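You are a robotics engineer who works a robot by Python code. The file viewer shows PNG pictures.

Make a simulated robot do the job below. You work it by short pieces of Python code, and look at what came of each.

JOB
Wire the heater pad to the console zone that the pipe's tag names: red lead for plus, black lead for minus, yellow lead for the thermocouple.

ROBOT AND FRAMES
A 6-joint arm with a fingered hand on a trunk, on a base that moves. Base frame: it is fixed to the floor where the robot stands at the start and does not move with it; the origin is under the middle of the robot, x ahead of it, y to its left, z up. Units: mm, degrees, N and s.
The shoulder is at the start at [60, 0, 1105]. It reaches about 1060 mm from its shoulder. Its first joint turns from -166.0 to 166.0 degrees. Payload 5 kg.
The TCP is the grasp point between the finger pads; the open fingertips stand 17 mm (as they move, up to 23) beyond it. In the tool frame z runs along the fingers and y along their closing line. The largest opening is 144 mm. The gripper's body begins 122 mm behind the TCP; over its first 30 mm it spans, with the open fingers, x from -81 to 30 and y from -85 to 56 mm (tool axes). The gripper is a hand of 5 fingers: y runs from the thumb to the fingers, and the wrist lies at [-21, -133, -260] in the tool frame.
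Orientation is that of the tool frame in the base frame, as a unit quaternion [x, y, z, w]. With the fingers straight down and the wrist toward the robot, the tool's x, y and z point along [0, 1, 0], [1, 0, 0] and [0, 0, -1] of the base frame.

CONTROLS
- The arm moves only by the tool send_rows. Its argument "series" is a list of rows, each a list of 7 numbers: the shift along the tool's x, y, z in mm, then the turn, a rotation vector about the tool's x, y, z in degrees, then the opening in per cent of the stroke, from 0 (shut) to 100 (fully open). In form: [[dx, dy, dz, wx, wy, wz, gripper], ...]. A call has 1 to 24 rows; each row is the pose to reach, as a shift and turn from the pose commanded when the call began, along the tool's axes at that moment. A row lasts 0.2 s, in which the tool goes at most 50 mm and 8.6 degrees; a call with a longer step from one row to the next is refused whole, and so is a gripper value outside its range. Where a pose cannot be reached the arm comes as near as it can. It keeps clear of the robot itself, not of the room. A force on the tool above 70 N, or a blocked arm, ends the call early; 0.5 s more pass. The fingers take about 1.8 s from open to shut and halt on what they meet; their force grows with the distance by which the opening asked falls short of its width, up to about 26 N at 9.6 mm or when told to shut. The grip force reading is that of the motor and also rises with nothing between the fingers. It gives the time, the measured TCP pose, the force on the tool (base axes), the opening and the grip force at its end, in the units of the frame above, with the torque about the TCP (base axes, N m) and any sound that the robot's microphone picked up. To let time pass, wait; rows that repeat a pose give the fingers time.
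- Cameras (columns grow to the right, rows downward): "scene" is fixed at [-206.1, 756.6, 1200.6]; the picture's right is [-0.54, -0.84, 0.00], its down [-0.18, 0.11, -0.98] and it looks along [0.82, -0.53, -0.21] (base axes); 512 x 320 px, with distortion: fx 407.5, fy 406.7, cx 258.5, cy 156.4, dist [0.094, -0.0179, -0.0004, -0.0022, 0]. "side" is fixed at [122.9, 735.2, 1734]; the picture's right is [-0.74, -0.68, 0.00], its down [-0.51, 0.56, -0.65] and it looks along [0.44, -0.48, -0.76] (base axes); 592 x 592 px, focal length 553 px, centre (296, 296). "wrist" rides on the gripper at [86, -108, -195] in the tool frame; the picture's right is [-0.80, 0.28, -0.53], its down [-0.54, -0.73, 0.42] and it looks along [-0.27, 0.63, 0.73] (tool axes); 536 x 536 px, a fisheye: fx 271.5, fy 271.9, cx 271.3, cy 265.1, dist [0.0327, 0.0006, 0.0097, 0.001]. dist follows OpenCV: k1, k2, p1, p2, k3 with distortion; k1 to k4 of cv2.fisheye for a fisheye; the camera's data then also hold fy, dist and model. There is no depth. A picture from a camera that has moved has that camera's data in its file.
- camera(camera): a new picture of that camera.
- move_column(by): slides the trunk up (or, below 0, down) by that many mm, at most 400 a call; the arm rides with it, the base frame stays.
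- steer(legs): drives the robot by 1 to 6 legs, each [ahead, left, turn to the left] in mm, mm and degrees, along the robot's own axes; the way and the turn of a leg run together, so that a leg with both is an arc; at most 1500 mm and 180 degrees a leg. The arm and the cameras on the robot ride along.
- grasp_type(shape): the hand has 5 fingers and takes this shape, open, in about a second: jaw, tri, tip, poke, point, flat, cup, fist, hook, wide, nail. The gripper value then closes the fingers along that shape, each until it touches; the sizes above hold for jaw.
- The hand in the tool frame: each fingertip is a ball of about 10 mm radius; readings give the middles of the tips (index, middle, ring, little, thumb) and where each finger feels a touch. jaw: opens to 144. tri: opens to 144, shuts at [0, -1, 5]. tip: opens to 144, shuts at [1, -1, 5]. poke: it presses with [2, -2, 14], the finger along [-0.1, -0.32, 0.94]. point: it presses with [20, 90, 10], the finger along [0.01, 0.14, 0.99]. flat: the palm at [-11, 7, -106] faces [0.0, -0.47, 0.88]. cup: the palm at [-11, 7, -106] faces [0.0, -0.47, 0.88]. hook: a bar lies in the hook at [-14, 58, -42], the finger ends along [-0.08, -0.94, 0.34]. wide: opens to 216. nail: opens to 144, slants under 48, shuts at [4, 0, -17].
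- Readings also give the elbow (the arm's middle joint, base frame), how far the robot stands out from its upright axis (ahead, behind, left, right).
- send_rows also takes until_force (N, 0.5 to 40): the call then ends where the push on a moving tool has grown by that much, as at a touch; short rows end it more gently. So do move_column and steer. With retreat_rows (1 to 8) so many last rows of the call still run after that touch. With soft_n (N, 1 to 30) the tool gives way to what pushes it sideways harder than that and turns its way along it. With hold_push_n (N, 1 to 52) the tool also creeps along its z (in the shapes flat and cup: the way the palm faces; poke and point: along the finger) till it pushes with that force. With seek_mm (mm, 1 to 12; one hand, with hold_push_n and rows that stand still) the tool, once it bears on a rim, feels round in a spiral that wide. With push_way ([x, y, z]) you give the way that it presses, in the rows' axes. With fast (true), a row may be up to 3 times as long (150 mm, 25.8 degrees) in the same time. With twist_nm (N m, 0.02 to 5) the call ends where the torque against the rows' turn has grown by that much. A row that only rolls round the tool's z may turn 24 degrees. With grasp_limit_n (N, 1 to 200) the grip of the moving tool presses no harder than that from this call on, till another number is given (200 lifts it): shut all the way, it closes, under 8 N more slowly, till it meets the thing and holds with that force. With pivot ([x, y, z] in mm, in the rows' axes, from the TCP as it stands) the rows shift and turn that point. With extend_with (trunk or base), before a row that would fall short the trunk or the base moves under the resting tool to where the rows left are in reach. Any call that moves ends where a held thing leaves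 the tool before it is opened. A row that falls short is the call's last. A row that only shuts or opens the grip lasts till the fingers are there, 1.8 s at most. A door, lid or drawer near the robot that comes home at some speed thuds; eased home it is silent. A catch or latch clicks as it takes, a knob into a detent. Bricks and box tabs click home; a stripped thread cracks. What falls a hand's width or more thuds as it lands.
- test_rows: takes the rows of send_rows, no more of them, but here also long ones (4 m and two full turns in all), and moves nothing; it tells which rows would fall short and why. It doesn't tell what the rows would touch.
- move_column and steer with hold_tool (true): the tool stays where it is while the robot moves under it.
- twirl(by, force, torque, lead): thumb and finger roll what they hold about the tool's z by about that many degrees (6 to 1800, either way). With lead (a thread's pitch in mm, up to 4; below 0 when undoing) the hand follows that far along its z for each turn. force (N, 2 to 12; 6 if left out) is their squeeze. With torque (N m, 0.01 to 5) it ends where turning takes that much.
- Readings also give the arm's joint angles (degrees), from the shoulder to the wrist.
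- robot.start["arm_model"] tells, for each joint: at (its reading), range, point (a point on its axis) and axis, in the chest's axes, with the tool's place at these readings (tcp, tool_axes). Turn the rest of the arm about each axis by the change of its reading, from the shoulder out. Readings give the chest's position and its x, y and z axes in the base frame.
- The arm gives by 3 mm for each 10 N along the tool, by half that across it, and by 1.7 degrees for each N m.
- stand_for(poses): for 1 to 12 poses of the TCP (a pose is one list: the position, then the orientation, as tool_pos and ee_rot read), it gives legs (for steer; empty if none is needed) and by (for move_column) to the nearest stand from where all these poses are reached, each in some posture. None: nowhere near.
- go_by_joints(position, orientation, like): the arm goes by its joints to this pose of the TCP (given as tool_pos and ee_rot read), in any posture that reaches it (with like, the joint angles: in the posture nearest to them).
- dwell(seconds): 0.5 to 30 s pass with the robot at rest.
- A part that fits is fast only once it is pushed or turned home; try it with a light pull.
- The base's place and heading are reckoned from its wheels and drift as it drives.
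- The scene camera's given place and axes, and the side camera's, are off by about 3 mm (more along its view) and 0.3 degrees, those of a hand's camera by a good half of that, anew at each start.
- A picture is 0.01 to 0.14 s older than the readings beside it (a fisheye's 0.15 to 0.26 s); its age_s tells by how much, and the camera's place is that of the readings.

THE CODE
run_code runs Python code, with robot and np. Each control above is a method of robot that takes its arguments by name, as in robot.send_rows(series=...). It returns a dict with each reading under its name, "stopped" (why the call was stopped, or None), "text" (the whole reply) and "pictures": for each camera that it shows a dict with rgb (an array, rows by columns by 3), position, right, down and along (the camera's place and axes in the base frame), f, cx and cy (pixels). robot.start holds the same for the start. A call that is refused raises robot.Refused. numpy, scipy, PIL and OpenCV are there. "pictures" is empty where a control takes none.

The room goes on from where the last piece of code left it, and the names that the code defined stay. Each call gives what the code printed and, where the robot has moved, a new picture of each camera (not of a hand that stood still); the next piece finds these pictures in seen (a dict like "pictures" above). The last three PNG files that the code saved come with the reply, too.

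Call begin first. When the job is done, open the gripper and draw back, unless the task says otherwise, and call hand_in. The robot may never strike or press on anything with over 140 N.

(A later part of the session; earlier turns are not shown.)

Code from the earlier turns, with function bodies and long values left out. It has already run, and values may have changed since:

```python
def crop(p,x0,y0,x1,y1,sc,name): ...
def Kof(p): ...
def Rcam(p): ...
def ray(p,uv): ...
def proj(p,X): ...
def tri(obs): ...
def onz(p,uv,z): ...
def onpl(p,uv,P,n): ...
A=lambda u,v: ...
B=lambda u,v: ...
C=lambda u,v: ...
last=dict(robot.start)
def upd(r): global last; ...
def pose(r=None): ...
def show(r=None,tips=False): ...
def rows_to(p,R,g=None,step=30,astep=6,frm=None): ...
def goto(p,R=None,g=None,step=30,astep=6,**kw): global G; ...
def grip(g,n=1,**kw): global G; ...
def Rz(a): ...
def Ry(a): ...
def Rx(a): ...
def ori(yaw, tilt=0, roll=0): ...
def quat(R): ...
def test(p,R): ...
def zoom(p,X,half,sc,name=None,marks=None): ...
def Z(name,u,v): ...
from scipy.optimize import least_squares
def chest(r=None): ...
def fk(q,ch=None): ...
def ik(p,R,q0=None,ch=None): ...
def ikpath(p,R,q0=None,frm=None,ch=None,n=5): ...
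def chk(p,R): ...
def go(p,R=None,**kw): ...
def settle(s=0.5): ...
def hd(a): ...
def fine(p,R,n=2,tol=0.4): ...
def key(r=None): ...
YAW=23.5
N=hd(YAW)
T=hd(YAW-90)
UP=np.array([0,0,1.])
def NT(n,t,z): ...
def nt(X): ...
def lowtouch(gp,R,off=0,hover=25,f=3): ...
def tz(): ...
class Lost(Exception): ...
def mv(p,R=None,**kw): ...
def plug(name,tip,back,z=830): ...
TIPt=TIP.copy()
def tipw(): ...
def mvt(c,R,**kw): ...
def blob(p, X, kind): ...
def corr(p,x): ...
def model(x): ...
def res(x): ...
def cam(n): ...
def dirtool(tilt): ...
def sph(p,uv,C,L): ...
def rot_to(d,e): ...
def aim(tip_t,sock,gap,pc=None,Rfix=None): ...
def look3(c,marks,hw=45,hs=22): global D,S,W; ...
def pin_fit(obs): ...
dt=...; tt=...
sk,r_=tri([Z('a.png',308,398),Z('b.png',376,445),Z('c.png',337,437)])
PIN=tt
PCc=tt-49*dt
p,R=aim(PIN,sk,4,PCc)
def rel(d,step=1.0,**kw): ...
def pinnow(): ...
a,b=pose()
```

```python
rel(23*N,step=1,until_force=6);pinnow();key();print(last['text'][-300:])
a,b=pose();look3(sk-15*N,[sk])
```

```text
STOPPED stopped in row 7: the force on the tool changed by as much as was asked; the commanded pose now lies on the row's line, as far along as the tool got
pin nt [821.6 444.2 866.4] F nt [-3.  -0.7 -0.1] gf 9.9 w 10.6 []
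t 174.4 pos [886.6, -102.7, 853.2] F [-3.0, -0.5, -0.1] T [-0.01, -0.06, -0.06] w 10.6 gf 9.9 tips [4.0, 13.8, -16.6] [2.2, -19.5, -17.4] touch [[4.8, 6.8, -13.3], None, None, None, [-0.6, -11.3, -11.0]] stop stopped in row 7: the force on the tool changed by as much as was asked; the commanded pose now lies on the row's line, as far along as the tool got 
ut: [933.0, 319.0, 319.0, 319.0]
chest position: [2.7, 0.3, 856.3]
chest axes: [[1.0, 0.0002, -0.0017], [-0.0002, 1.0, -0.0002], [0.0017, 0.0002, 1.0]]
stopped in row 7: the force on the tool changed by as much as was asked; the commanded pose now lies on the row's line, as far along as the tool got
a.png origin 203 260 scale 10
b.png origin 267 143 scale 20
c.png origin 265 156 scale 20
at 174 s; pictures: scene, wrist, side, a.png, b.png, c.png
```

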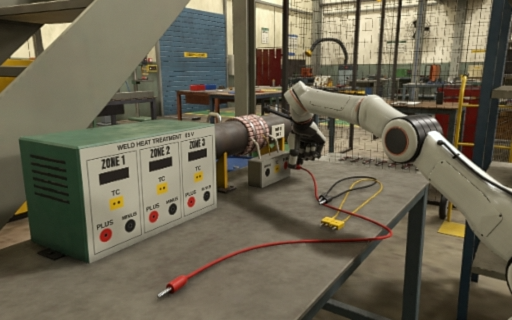

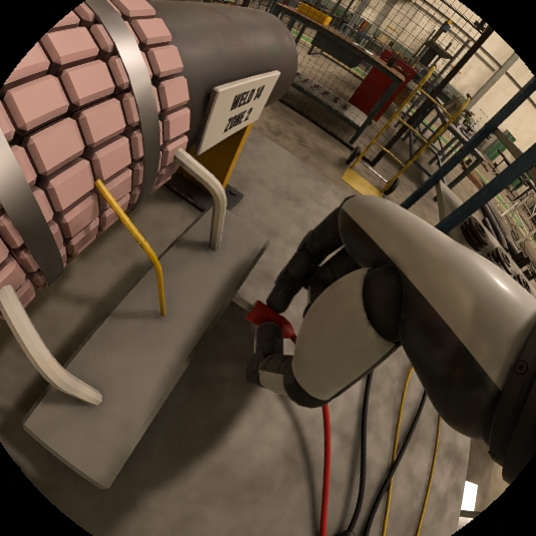

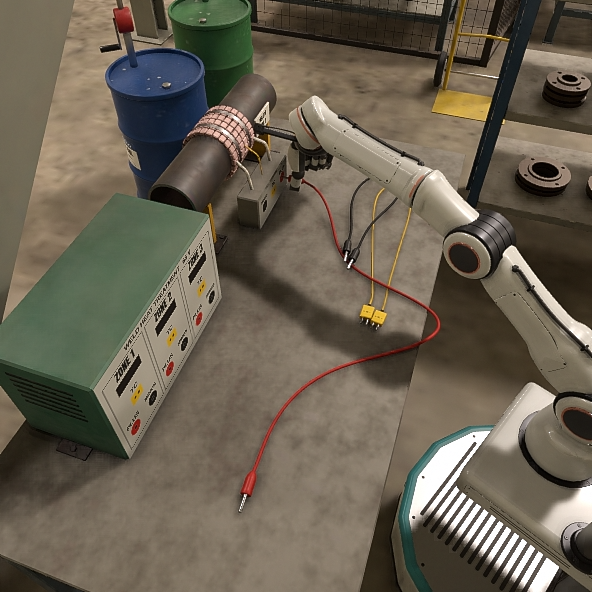

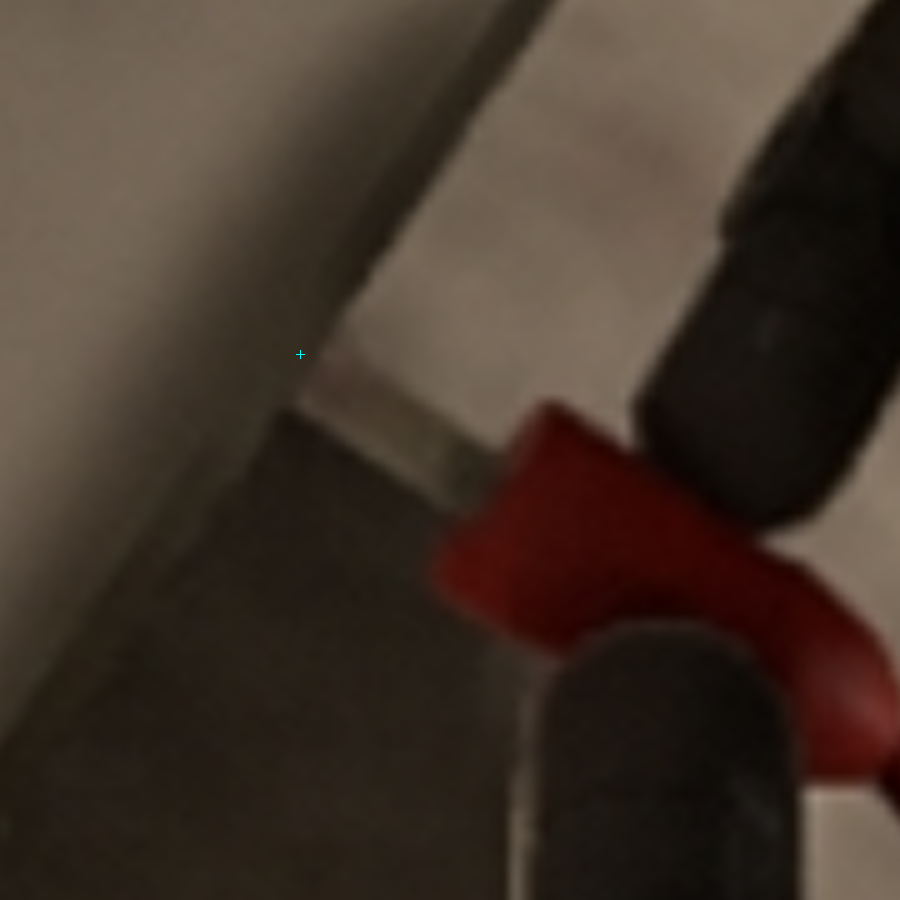

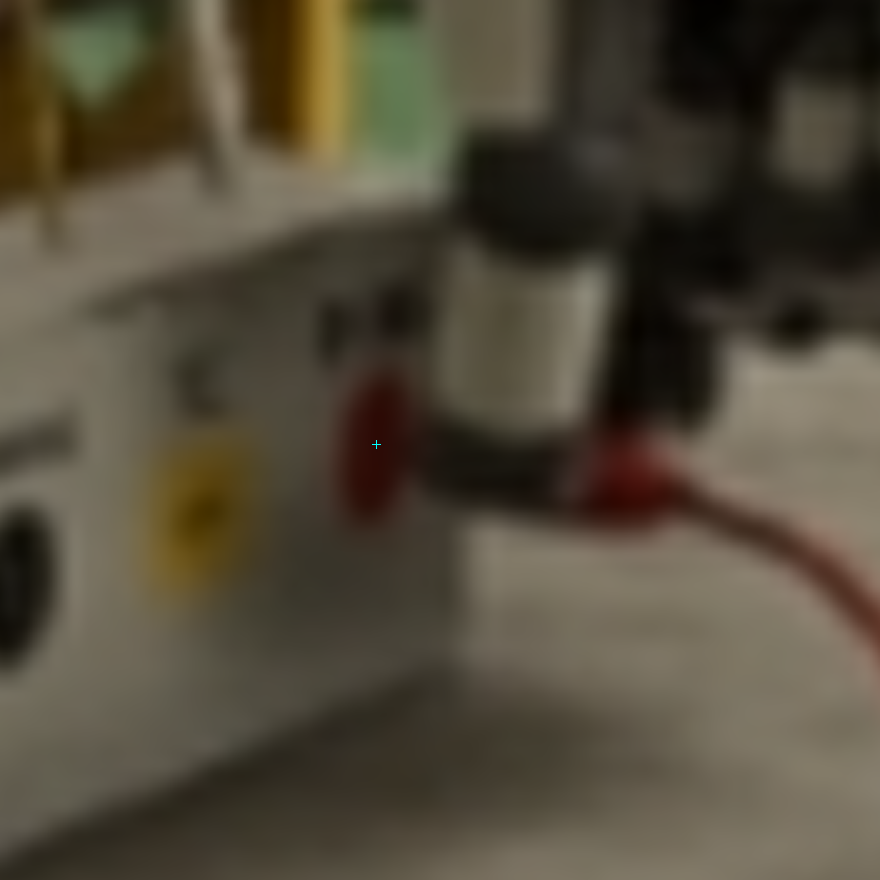

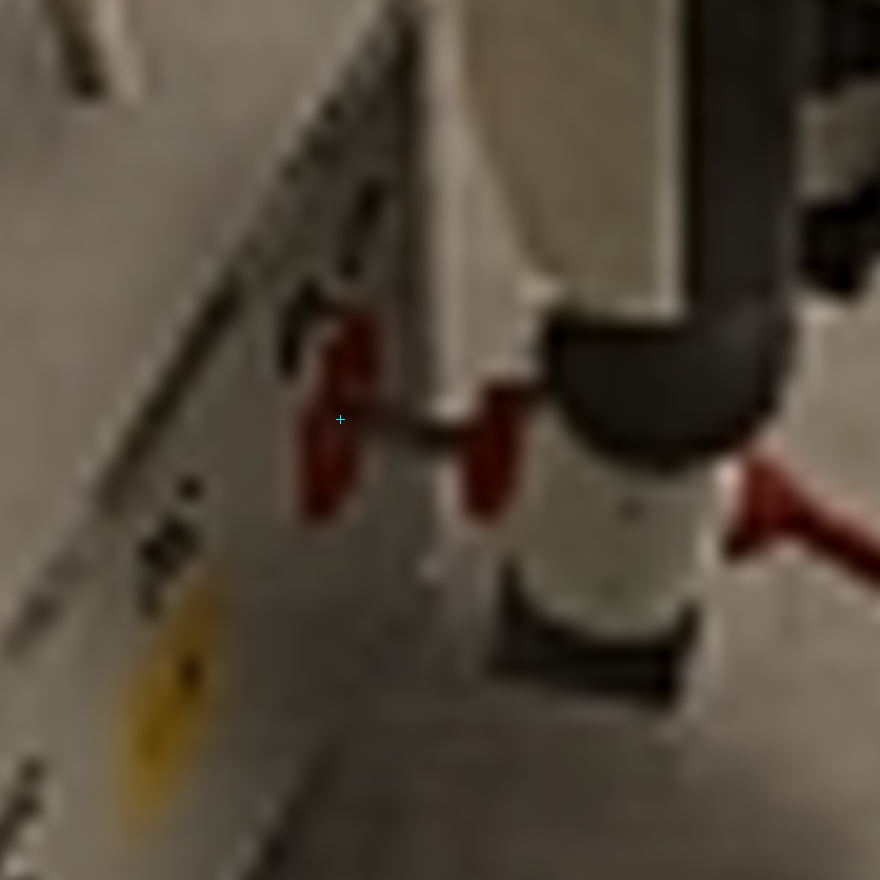

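```python
for i in range(3):
    rel(4*N,step=1,until_force=14,grasp_limit_n=22);pinnow()
    if last['stopped']: break
key()
a,b=pose();look3(sk-15*N,[sk])
```

```text
pin nt [823.3 445.9 865.3] F nt [-10.2  -0.8   1.8] gf 22.8 w 9.3 []
pin nt [828.2 443.  866.5] F nt [-11.6  -0.6   4.5] gf 21.9 w 9.3 []
pin nt [831.1 445.1 866.3] F nt [-16.8  -1.3   3.1] gf 21.7 w 9.3 []
t 177.6 pos [895.5, -99.4, 853.0] F [-15.9, -5.5, 3.1] T [0.07, -0.17, -0.18] w 9.3 gf 21.7 tips [4.0, 13.8, -16.6] [1.1, -18.4, -18.1] touch [[1.4, 7.1, -10.1], None, None, None, [-2.6, -11.4, -10.7]] stop None 
a.png origin 212 267 scale 10
b.png origin 267 143 scale 20
c.png origin 265 156 scale 20
at 178 s; pictures: scene, wrist, side, a.png, b.png, c.png
```

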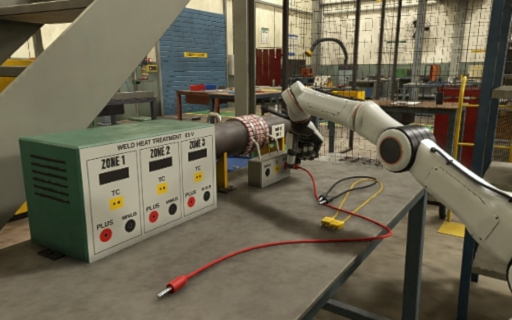

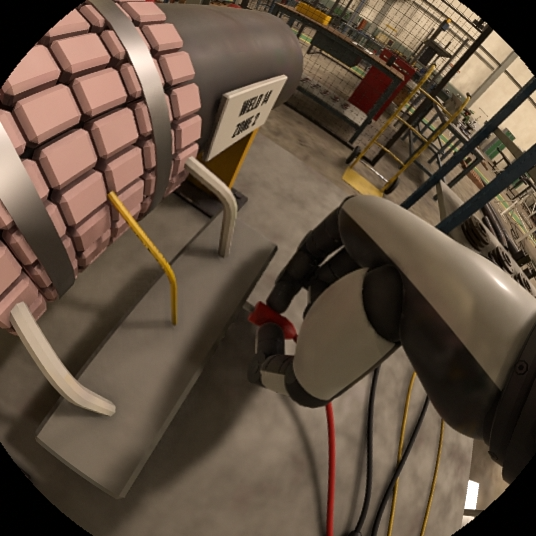

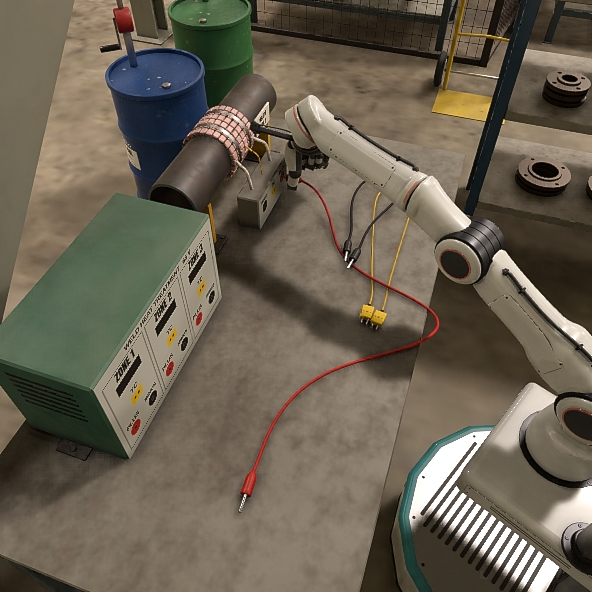

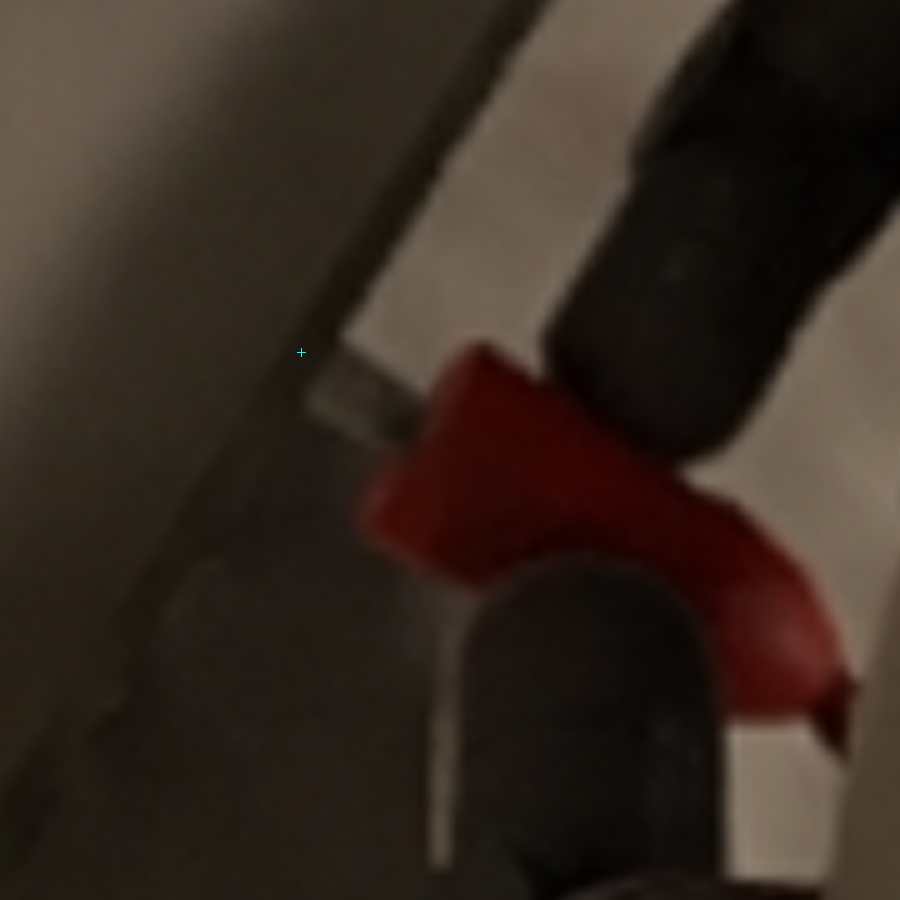

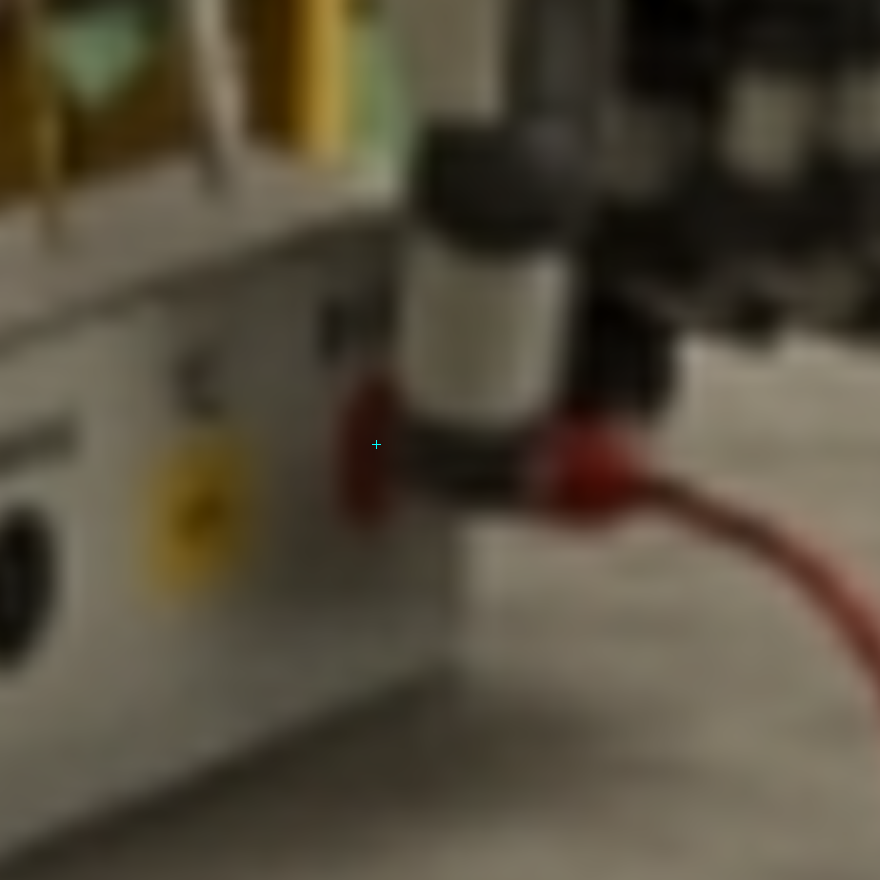

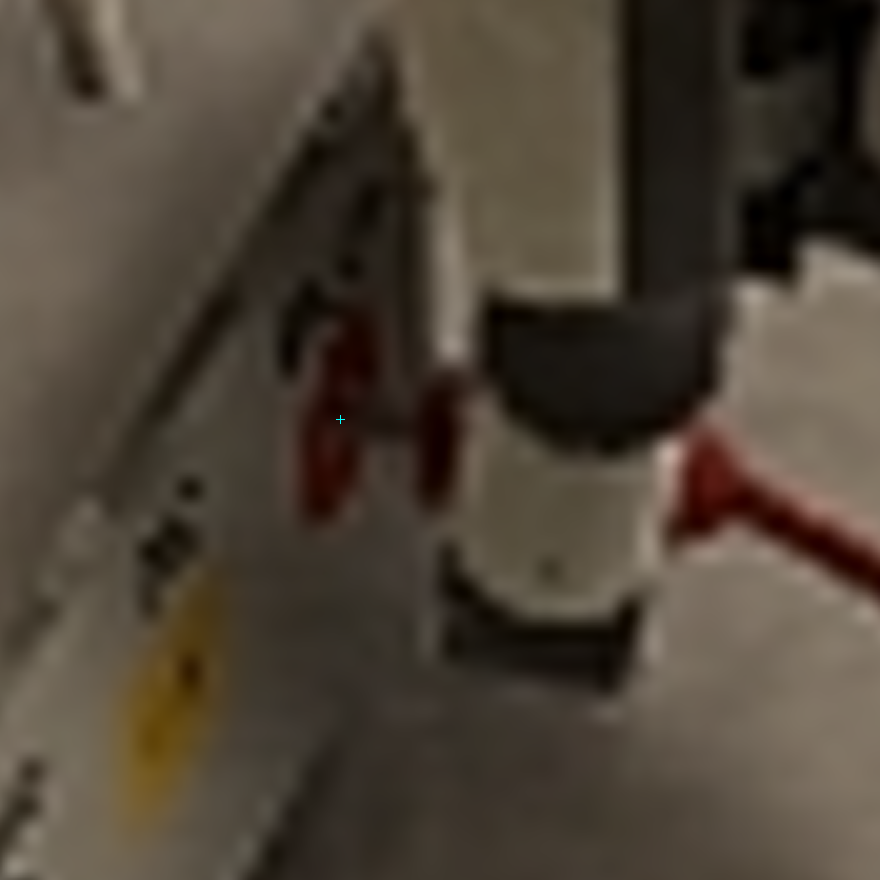

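```python
def stepin(d,lim=10,gl=30,relieve=0.1):
    F=np.array(last['wrist_force']);lat=F-(F@N)*N
    rel(d*N+np.clip(lat*relieve,-.6,.6),step=1,until_force=lim,grasp_limit_n=gl);pinnow()
for i in range(3):
    stepin(3)
    if last['stopped'] or np.array(last['wrist_force'])@N<-28: break
key()
a,b=pose();look3(sk-15*N,[sk])
```

```text
pin nt [832.4 446.  867.1] F nt [-18.6  -2.7   2.6] gf 25.8 w 8.9 []
pin nt [837.7 446.4 866.6] F nt [-18.7  -1.9   0.6] gf 26.5 w 8.8 []
pin nt [837.5 444.3 867.8] F nt [-21.1  -1.    1.1] gf 26.1 w 8.7 []
t 180.8 pos [900.9, -95.8, 854.5] F [-19.8, -7.5, 1.1] T [0.09, -0.26, -0.39] w 8.7 gf 26.1 tips [9.3, 12.8, -14.7] [-2.0, -20.5, -17.7] touch [[10.6, 5.7, -8.5], None, None, None, [-4.8, -12.3, -13.0]] stop None 
a.png origin 218 274 scale 10
b.png origin 267 143 scale 20
c.png origin 265 156 scale 20
at 181 s; pictures: scene, wrist, side, a.png, b.png, c.png
```

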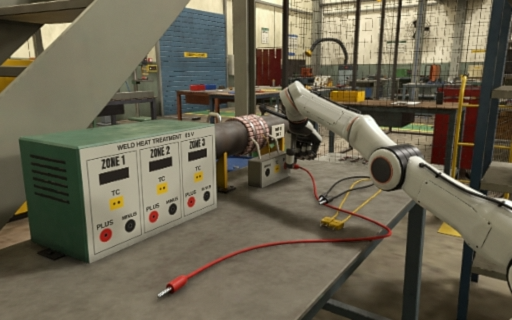

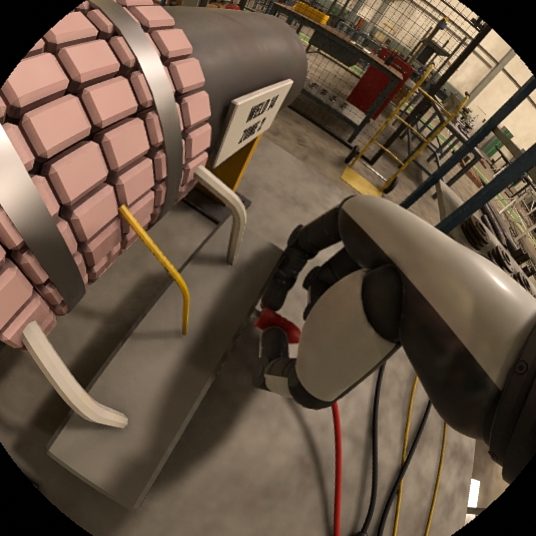

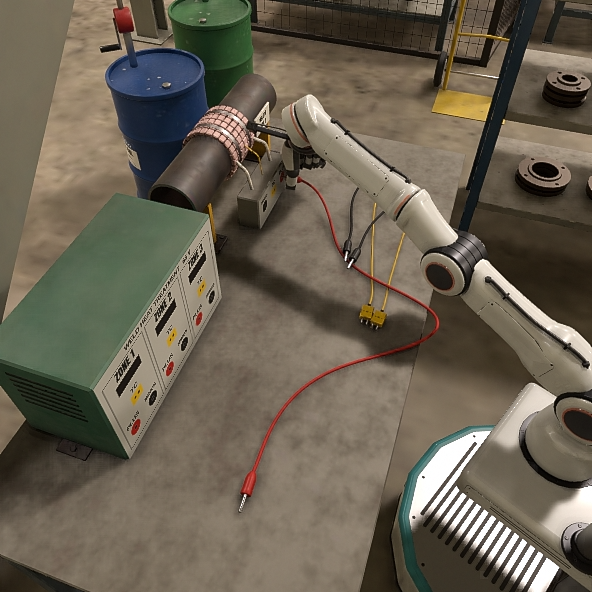

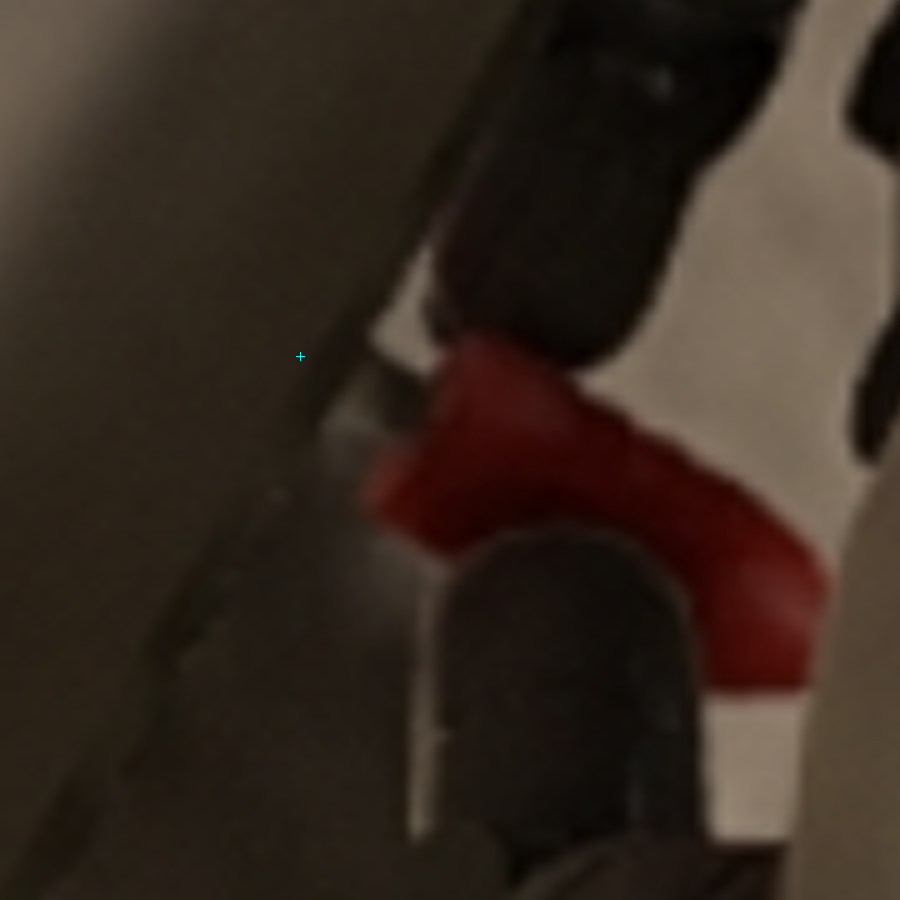

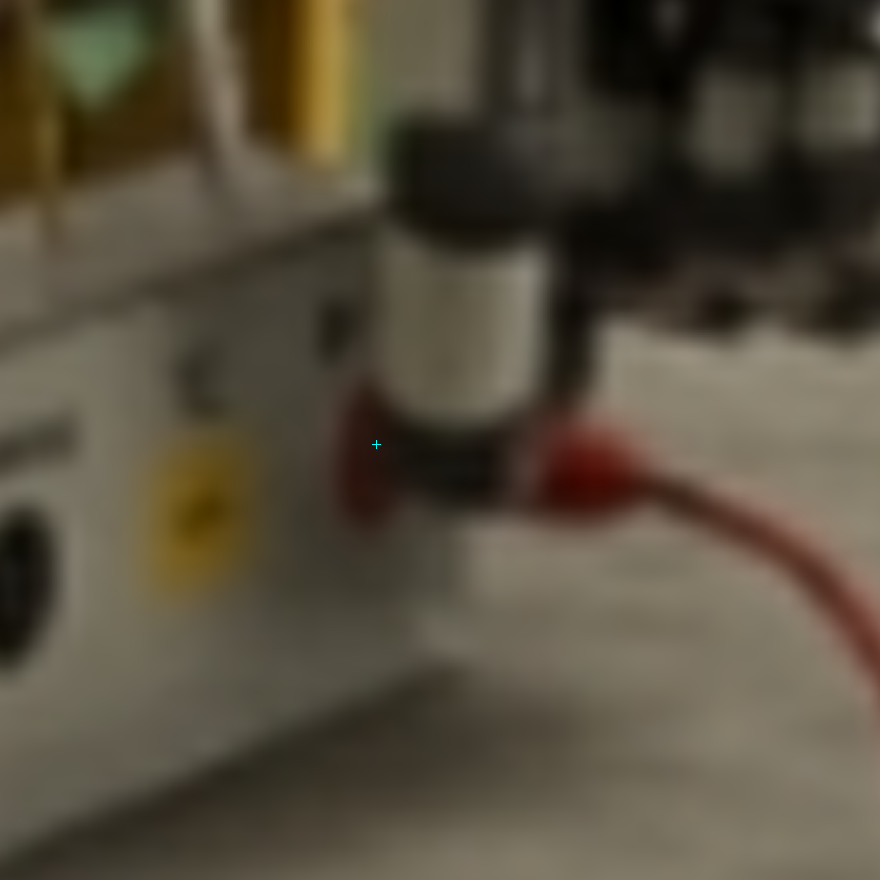

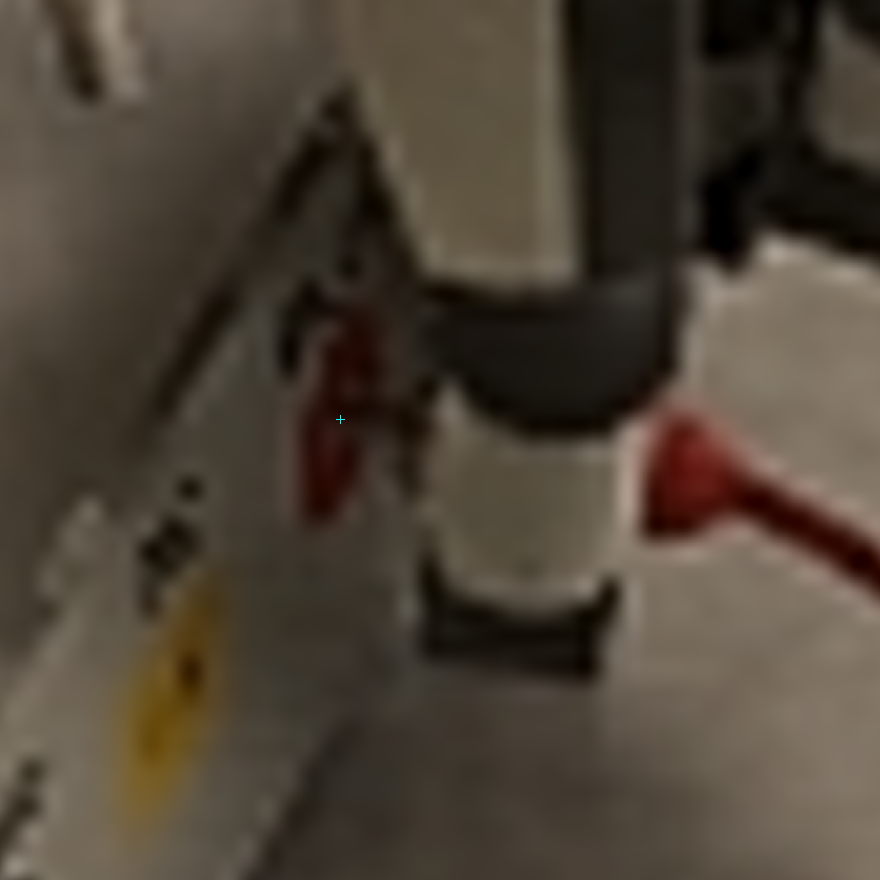

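```python
print(last['elbow'],last['joint angles'])
rel(-3*N,step=1);pinnow()
grip(20,2);pinnow();key()
rel(-12*N+3*UP,step=3)
a,b=pose()
mvt(sk-45*N+40*UP,ori(YAW,35),step=6,astep=3);settle()
look3(sk-20*N,[sk,sk-42*N])
```

```text
[396.1, -6.3, 974.9] [1.4, 64.1, 0.0, 12.0, -54.1, 93.1, 32.7]
pin nt [837.8 444.2 867.7] F nt [-17.2   0.4   3.3] gf 25.8 w 9.1 []
pin nt [838.9 445.5 866.5] F nt [-0.9 -0.3 -1.2] gf 0.0 w 29.5 ['mean force: [-2.01, -0.48, 0.26]']
t 184.8 pos [902.9, -97.0, 853.4] F [-0.9, -0.1, -1.2] T [0.01, 0.0, -0.02] w 29.5 gf 0.0 tips [2.4, 24.1, -16.1] [3.3, -25.7, -18.1] touch None stop None 
a.png origin 203 282 scale 10
b.png origin 268 143 scale 20
c.png origin 267 156 scale 20
at 189 s; pictures: scene, wrist, side, a.png, b.png, c.png
```

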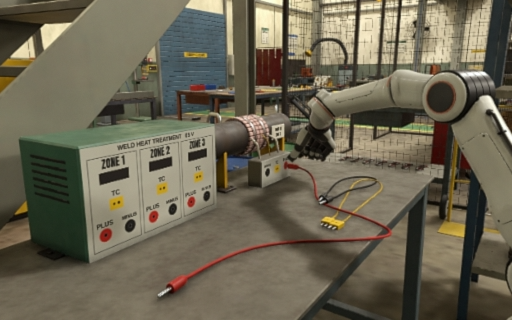

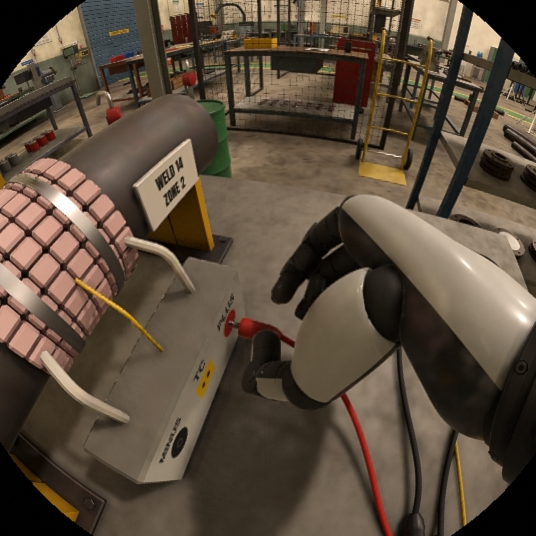

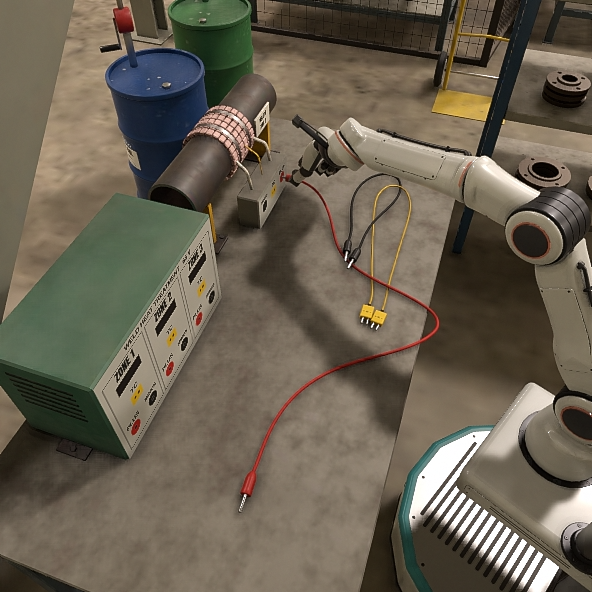

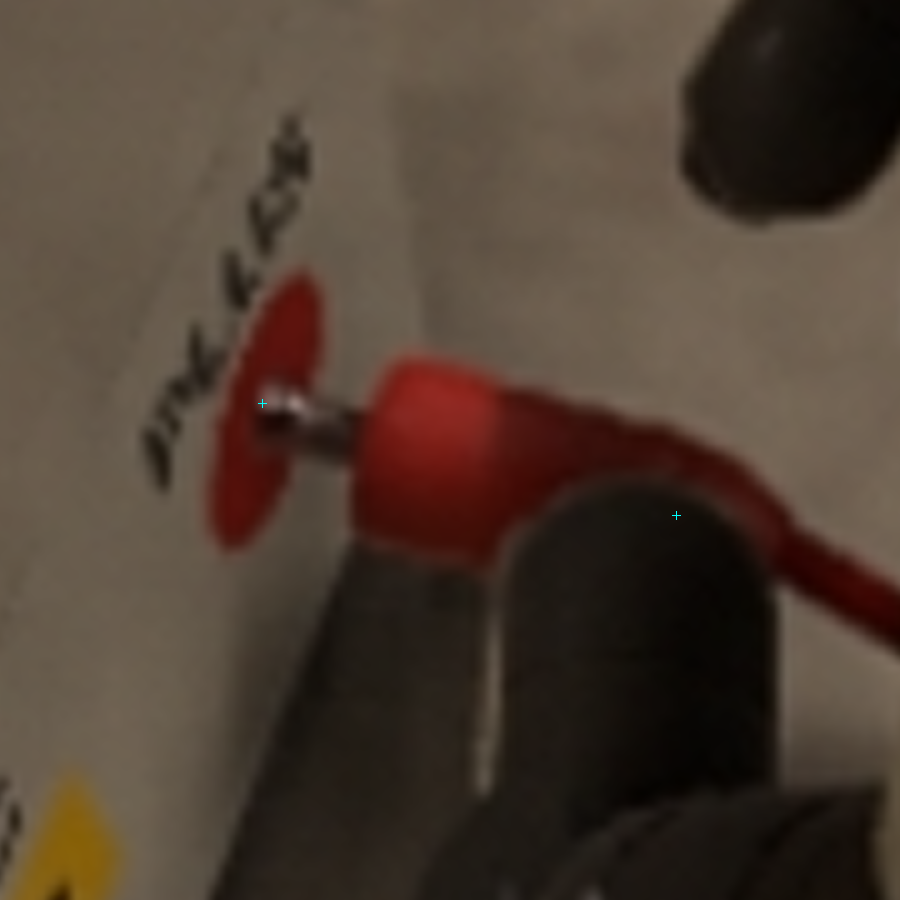

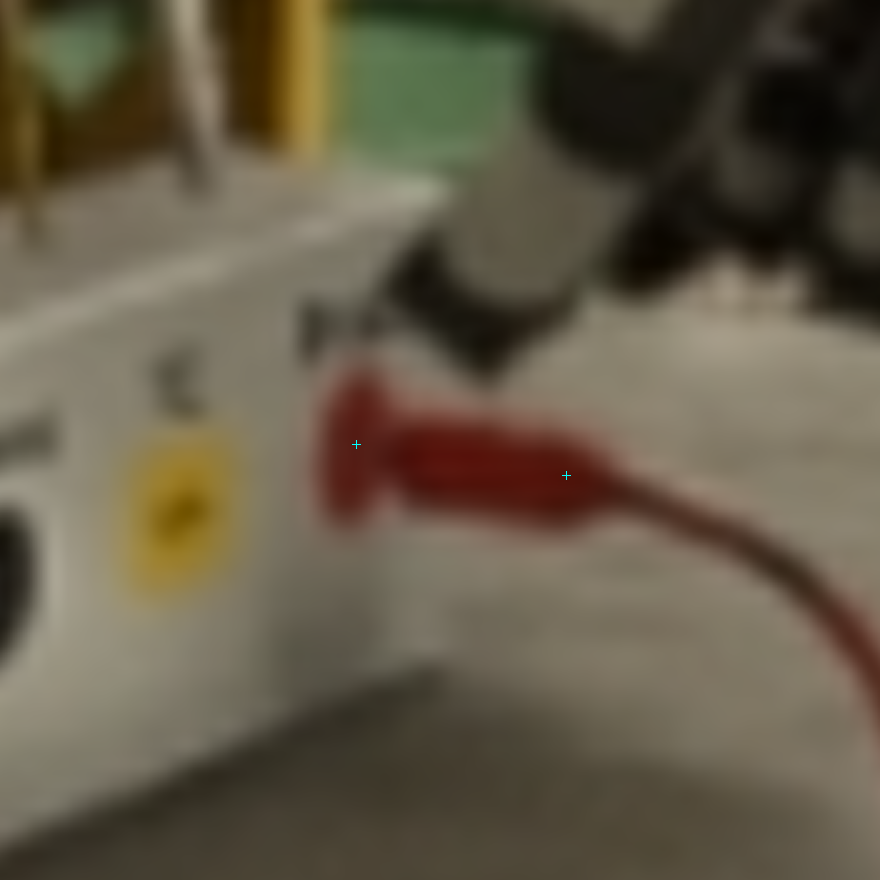

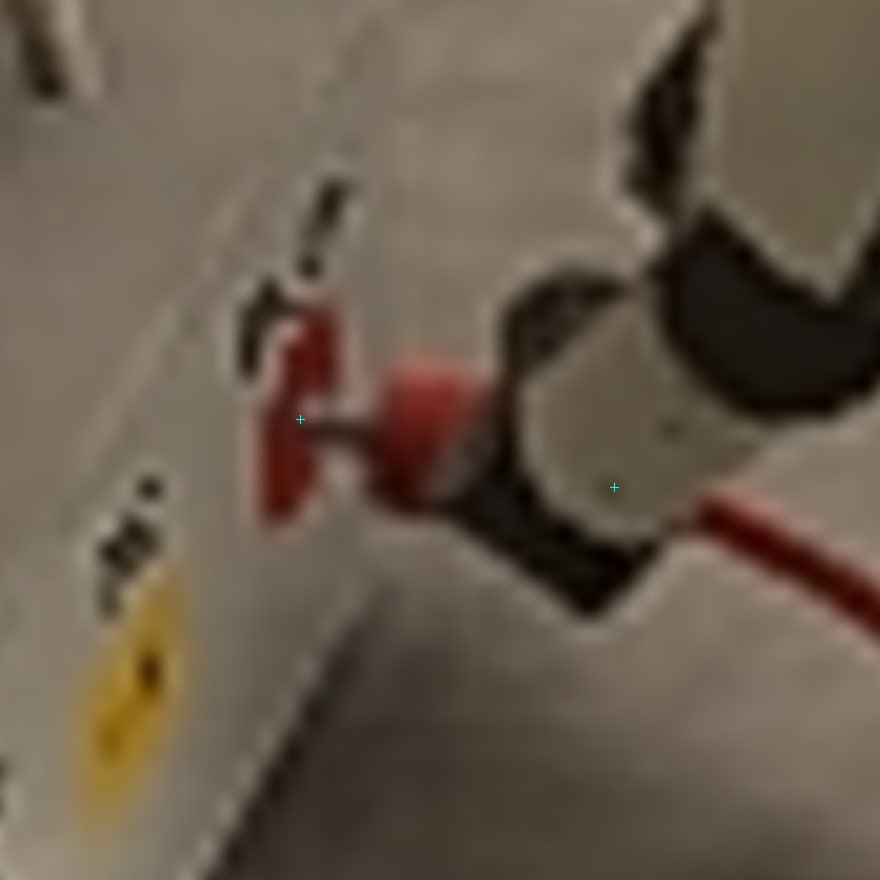

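```python
mvt(sk-60*N+70*UP,ori(YAW,45),step=8,astep=3)
r=upd(robot.move_column(by=80,hold_tool=True));print(r['joint angles'],r['elbow'])
upd(robot.grasp_type(shape='tip'));grip(22,2);TIP=TIPt
for tl in (45,55):
    R=ori(YAW,tl);q,e=ikpath(sk-46*N-R@TIP,R);print(tl,q,e,fk(q)[2][3:].ravel())
R=ori(YAW,52)
mvt(sk-47*N+30*UP,R,step=8,astep=3)
mvt(sk-47*N,R,step=3,until_force=3);fine(sk-47*N-R@TIP,R);settle();key()
look3(sk-30*N,[sk,tipw()])
```

```text
[6.3, 26.4, 0.0, 89.8, -62.6, 19.1, 120.6] [249.8, -22.3, 1236.9]
45 [  6.2  29.9   0.   92.2 -80.6  16.7 140.6] 7.708426439612068e-13 [ 271.6  -22.1 1223.1  402.8  -36.4 1186.5  637.6  -61.9 1038.1  690.7  -84.8  998.6]
55 [   6.9   29.7    0.    94.6 -105.9   13.9  172. ] 22.84816476825827 [ 270.3  -24.6 1223.9  399.8  -40.4 1182.2  628.4  -68.3 1024.8  684.6  -89.4  988.8]
would fall short: row 1 (row 1: joint 6 at its end (1 is at the shoulder); short by 12.0 mm and 1.0 degrees; another posture of the arm reaches the last pose; with extend_with the robot looks for a place from which the rows are in reach)
fingertips at the last pose, as now bent (base frame): [[887.0, -127.0, 864.0], [816.0, -124.0, 899.0], [793.0, -129.0, 889.0], [775.0, -134.0, 882.0], [865.0, -79.0, 866.0]]
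Traceback (most recent call last):
  File "code42", line 9, in <module>
    mvt(sk-47*N,R,step=3,until_force=3);fine(sk-47*N-R@TIP,R);settle();key()
    ~~~^^^^^^^^^^^^^^^^^^^^^^^^^^^^^^^^
  File "code25", line 3, in mvt
    def mvt(c,R,**kw): return mv(np.array(c,float)-R@TIP,R,**kw)
                              ~~^^^^^^^^^^^^^^^^^^^^^^^^^^^^^^^^
  File "code22", line 4, in mv
    r=go(p,R,**kw)
  File "code11", line 10, in go
    assert chk(p,R),'unreachable'
           ~~~^^^^^
AssertionError: unreachable
at 197 s; pictures: scene, wrist, side
```

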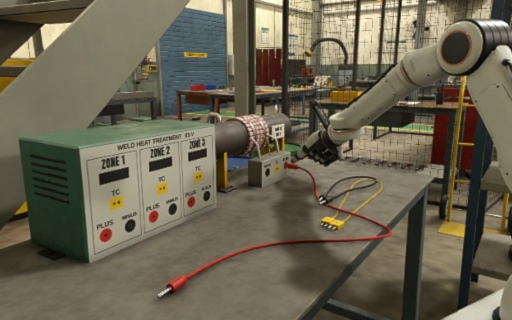

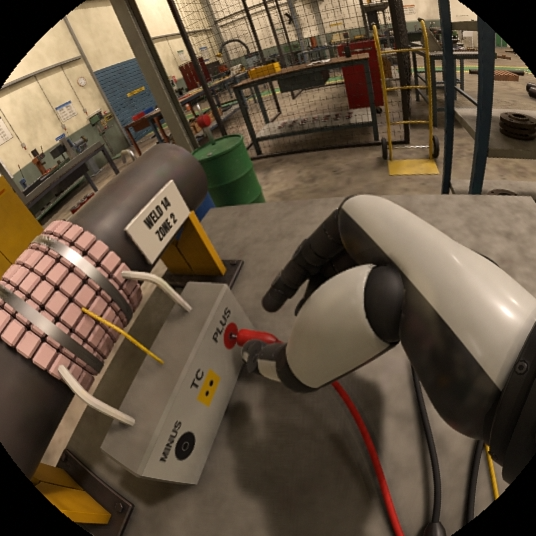

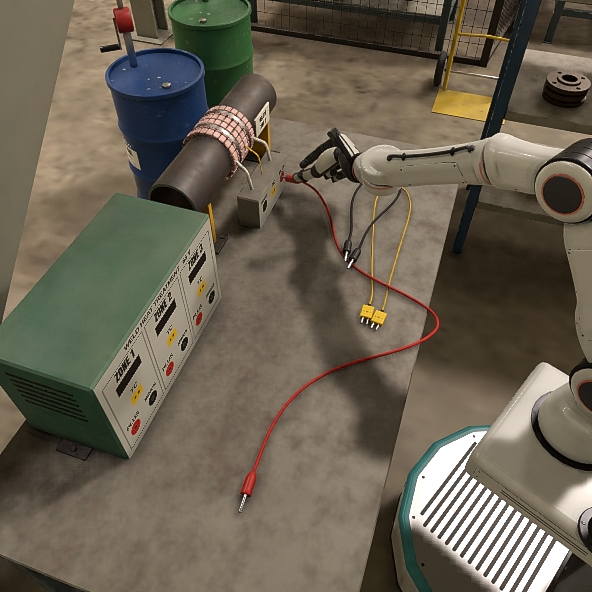

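```python
r=upd(robot.move_column(by=-100,hold_tool=True));print(r['joint angles'],r['elbow'])
R=ori(YAW,50)
mvt(sk-47*N+20*UP,R,step=5,astep=2)
mvt(sk-47*N,R,step=3,until_force=3);fine(sk-47*N-R@TIP,R);settle();key();print(last['joint angles'])
look3(sk-30*N,[sk,tipw()])
```

```text
[7.1, 21.1, 0.0, 89.5, -55.4, 16.9, 117.1] [222.4, -20.0, 1151.5]
t 203.7 pos [871.7, -105.5, 869.9] F [-1.4, 0.4, 0.1] T [0.01, 0.01, 0.02] w 31.5 gf 0.0 tips [0.1, 25.4, 6.0] [0.2, -26.4, 3.8] touch None stop None 
[6.9, 22.8, 0.0, 90.5, -60.4, 16.8, 121.6]
a.png origin 199 276 scale 10
b.png origin 271 144 scale 20
c.png origin 271 157 scale 20
at 204 s; pictures: scene, wrist, side, a.png, b.png, c.png
```

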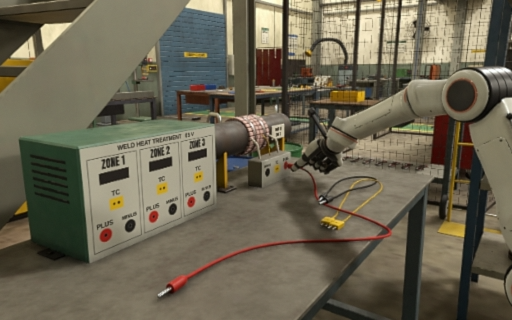

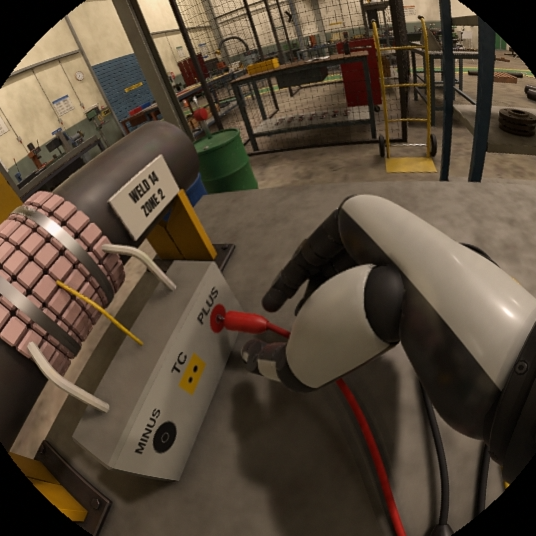

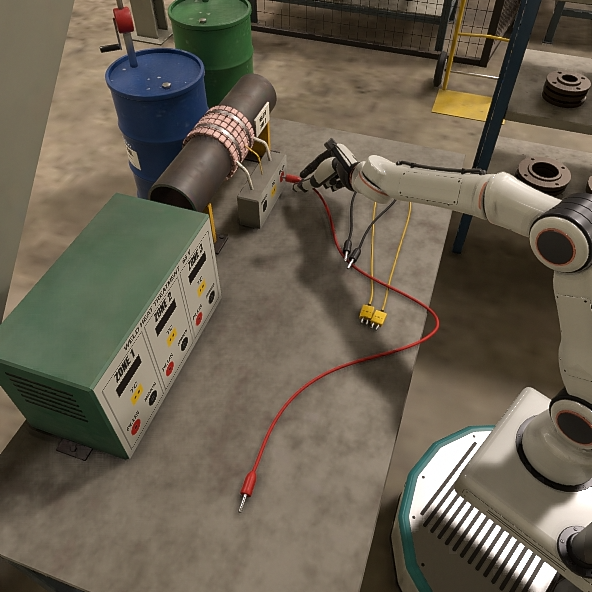

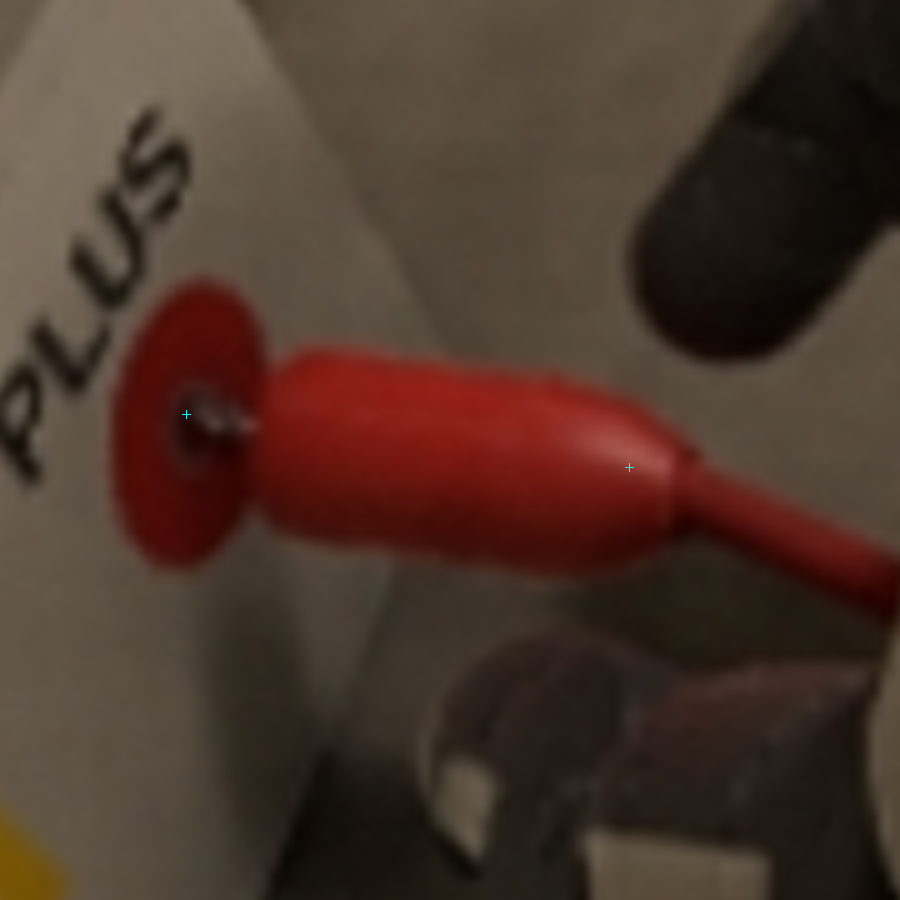

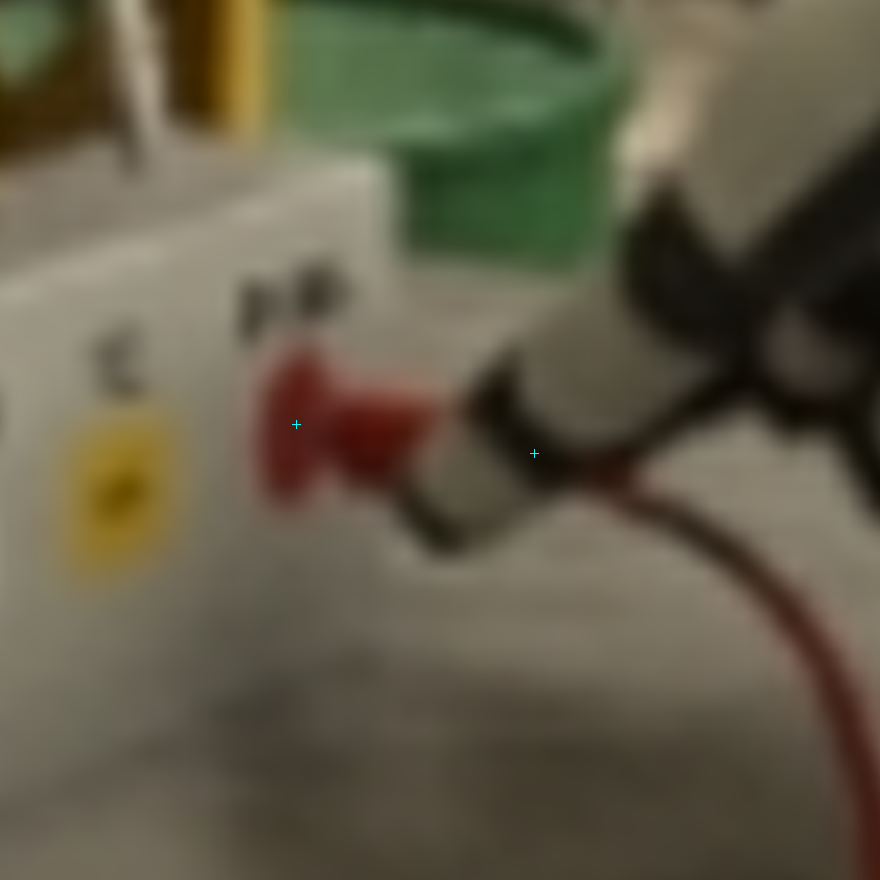

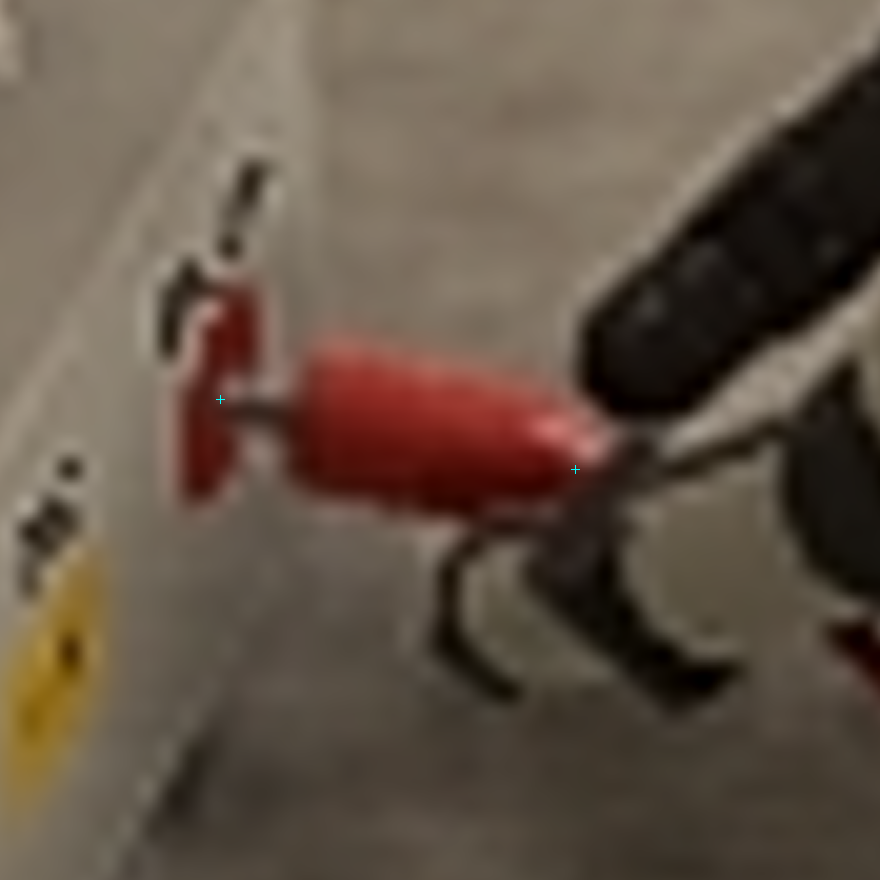

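```python
rel(-1*N-0.7*T-1*UP,step=1)
grip(0,3,grasp_limit_n=30);key()
def tn():
    print('pinch nt',nt(tipw()),'F',nt(np.array(last['wrist_force'])),'Tq',np.round(nt(np.array(last['torque']))*1000),'gf',last['grasp_force'],'w',last['width'],last['fingertips'][0],last['fingertips'][4],[l for l in last['text'].split('\n') if 'heard' in l], last['stopped'])
def push(d,lim=15,relieve=0.1,**kw):
    F=np.array(last['wrist_force']);lat=F-(F@N)*N
    rel(d*N+np.clip(lat*relieve,-.6,.6),step=1,until_force=lim,**kw);tn()
tn()
for i in range(4):
    push(3)
    if last['stopped'] or np.array(last['wrist_force'])@N<-30: break
look3(sk-25*N,[sk,tipw()])
```

```text
t 206.1 pos [871.4, -104.5, 867.8] F [-1.6, -2.8, 0.5] T [0.0, 0.03, -0.13] w 9.7 gf 10.2 tips [1.6, 13.9, 5.6] [1.0, -13.6, 4.1] touch [[3.2, 8.1, 8.8], None, None, None, [1.7, -6.5, 6.2]] stop None 
pinch nt [761.8 442.8 864.7] F [-2.6  1.9  0.5] Tq [  12.  -28. -130.] gf 10.2 w 9.7 [1.6, 13.9, 5.6] [1.0, -13.6, 4.1] [] None
pinch nt [762.8 443.6 865. ] F [-7.5  1.3  1.4] Tq [ 20. -46. -50.] gf 5.2 w 10.3 [1.1, 14.8, 6.2] [-0.7, -15.3, 4.4] [] None
pinch nt [763.1 444.5 865.4] F [-11.4   0.8   1. ] Tq [ 70. -35. -70.] gf 4.9 w 10.4 [0.9, 14.1, 6.2] [-0.7, -15.5, 3.7] [] None
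pinch nt [764.9 444.5 866.3] F [-17.   -1.    2.2] Tq [  6. -63. -20.] gf 4.8 w 9.4 [1.0, 13.1, 5.4] [-0.7, -15.5, 3.7] [] None
pinch nt [768.9 444.3 866.6] F [-12.5   1.    0.6] Tq [-13. -71. -60.] gf 4.9 w 10.2 [1.0, 15.2, 5.9] [-0.7, -15.5, 3.7] [] None
a.png origin 202 277 scale 10
b.png origin 270 144 scale 20
c.png origin 269 156 scale 20
at 211 s; pictures: scene, wrist, side, a.png, b.png, c.png
```

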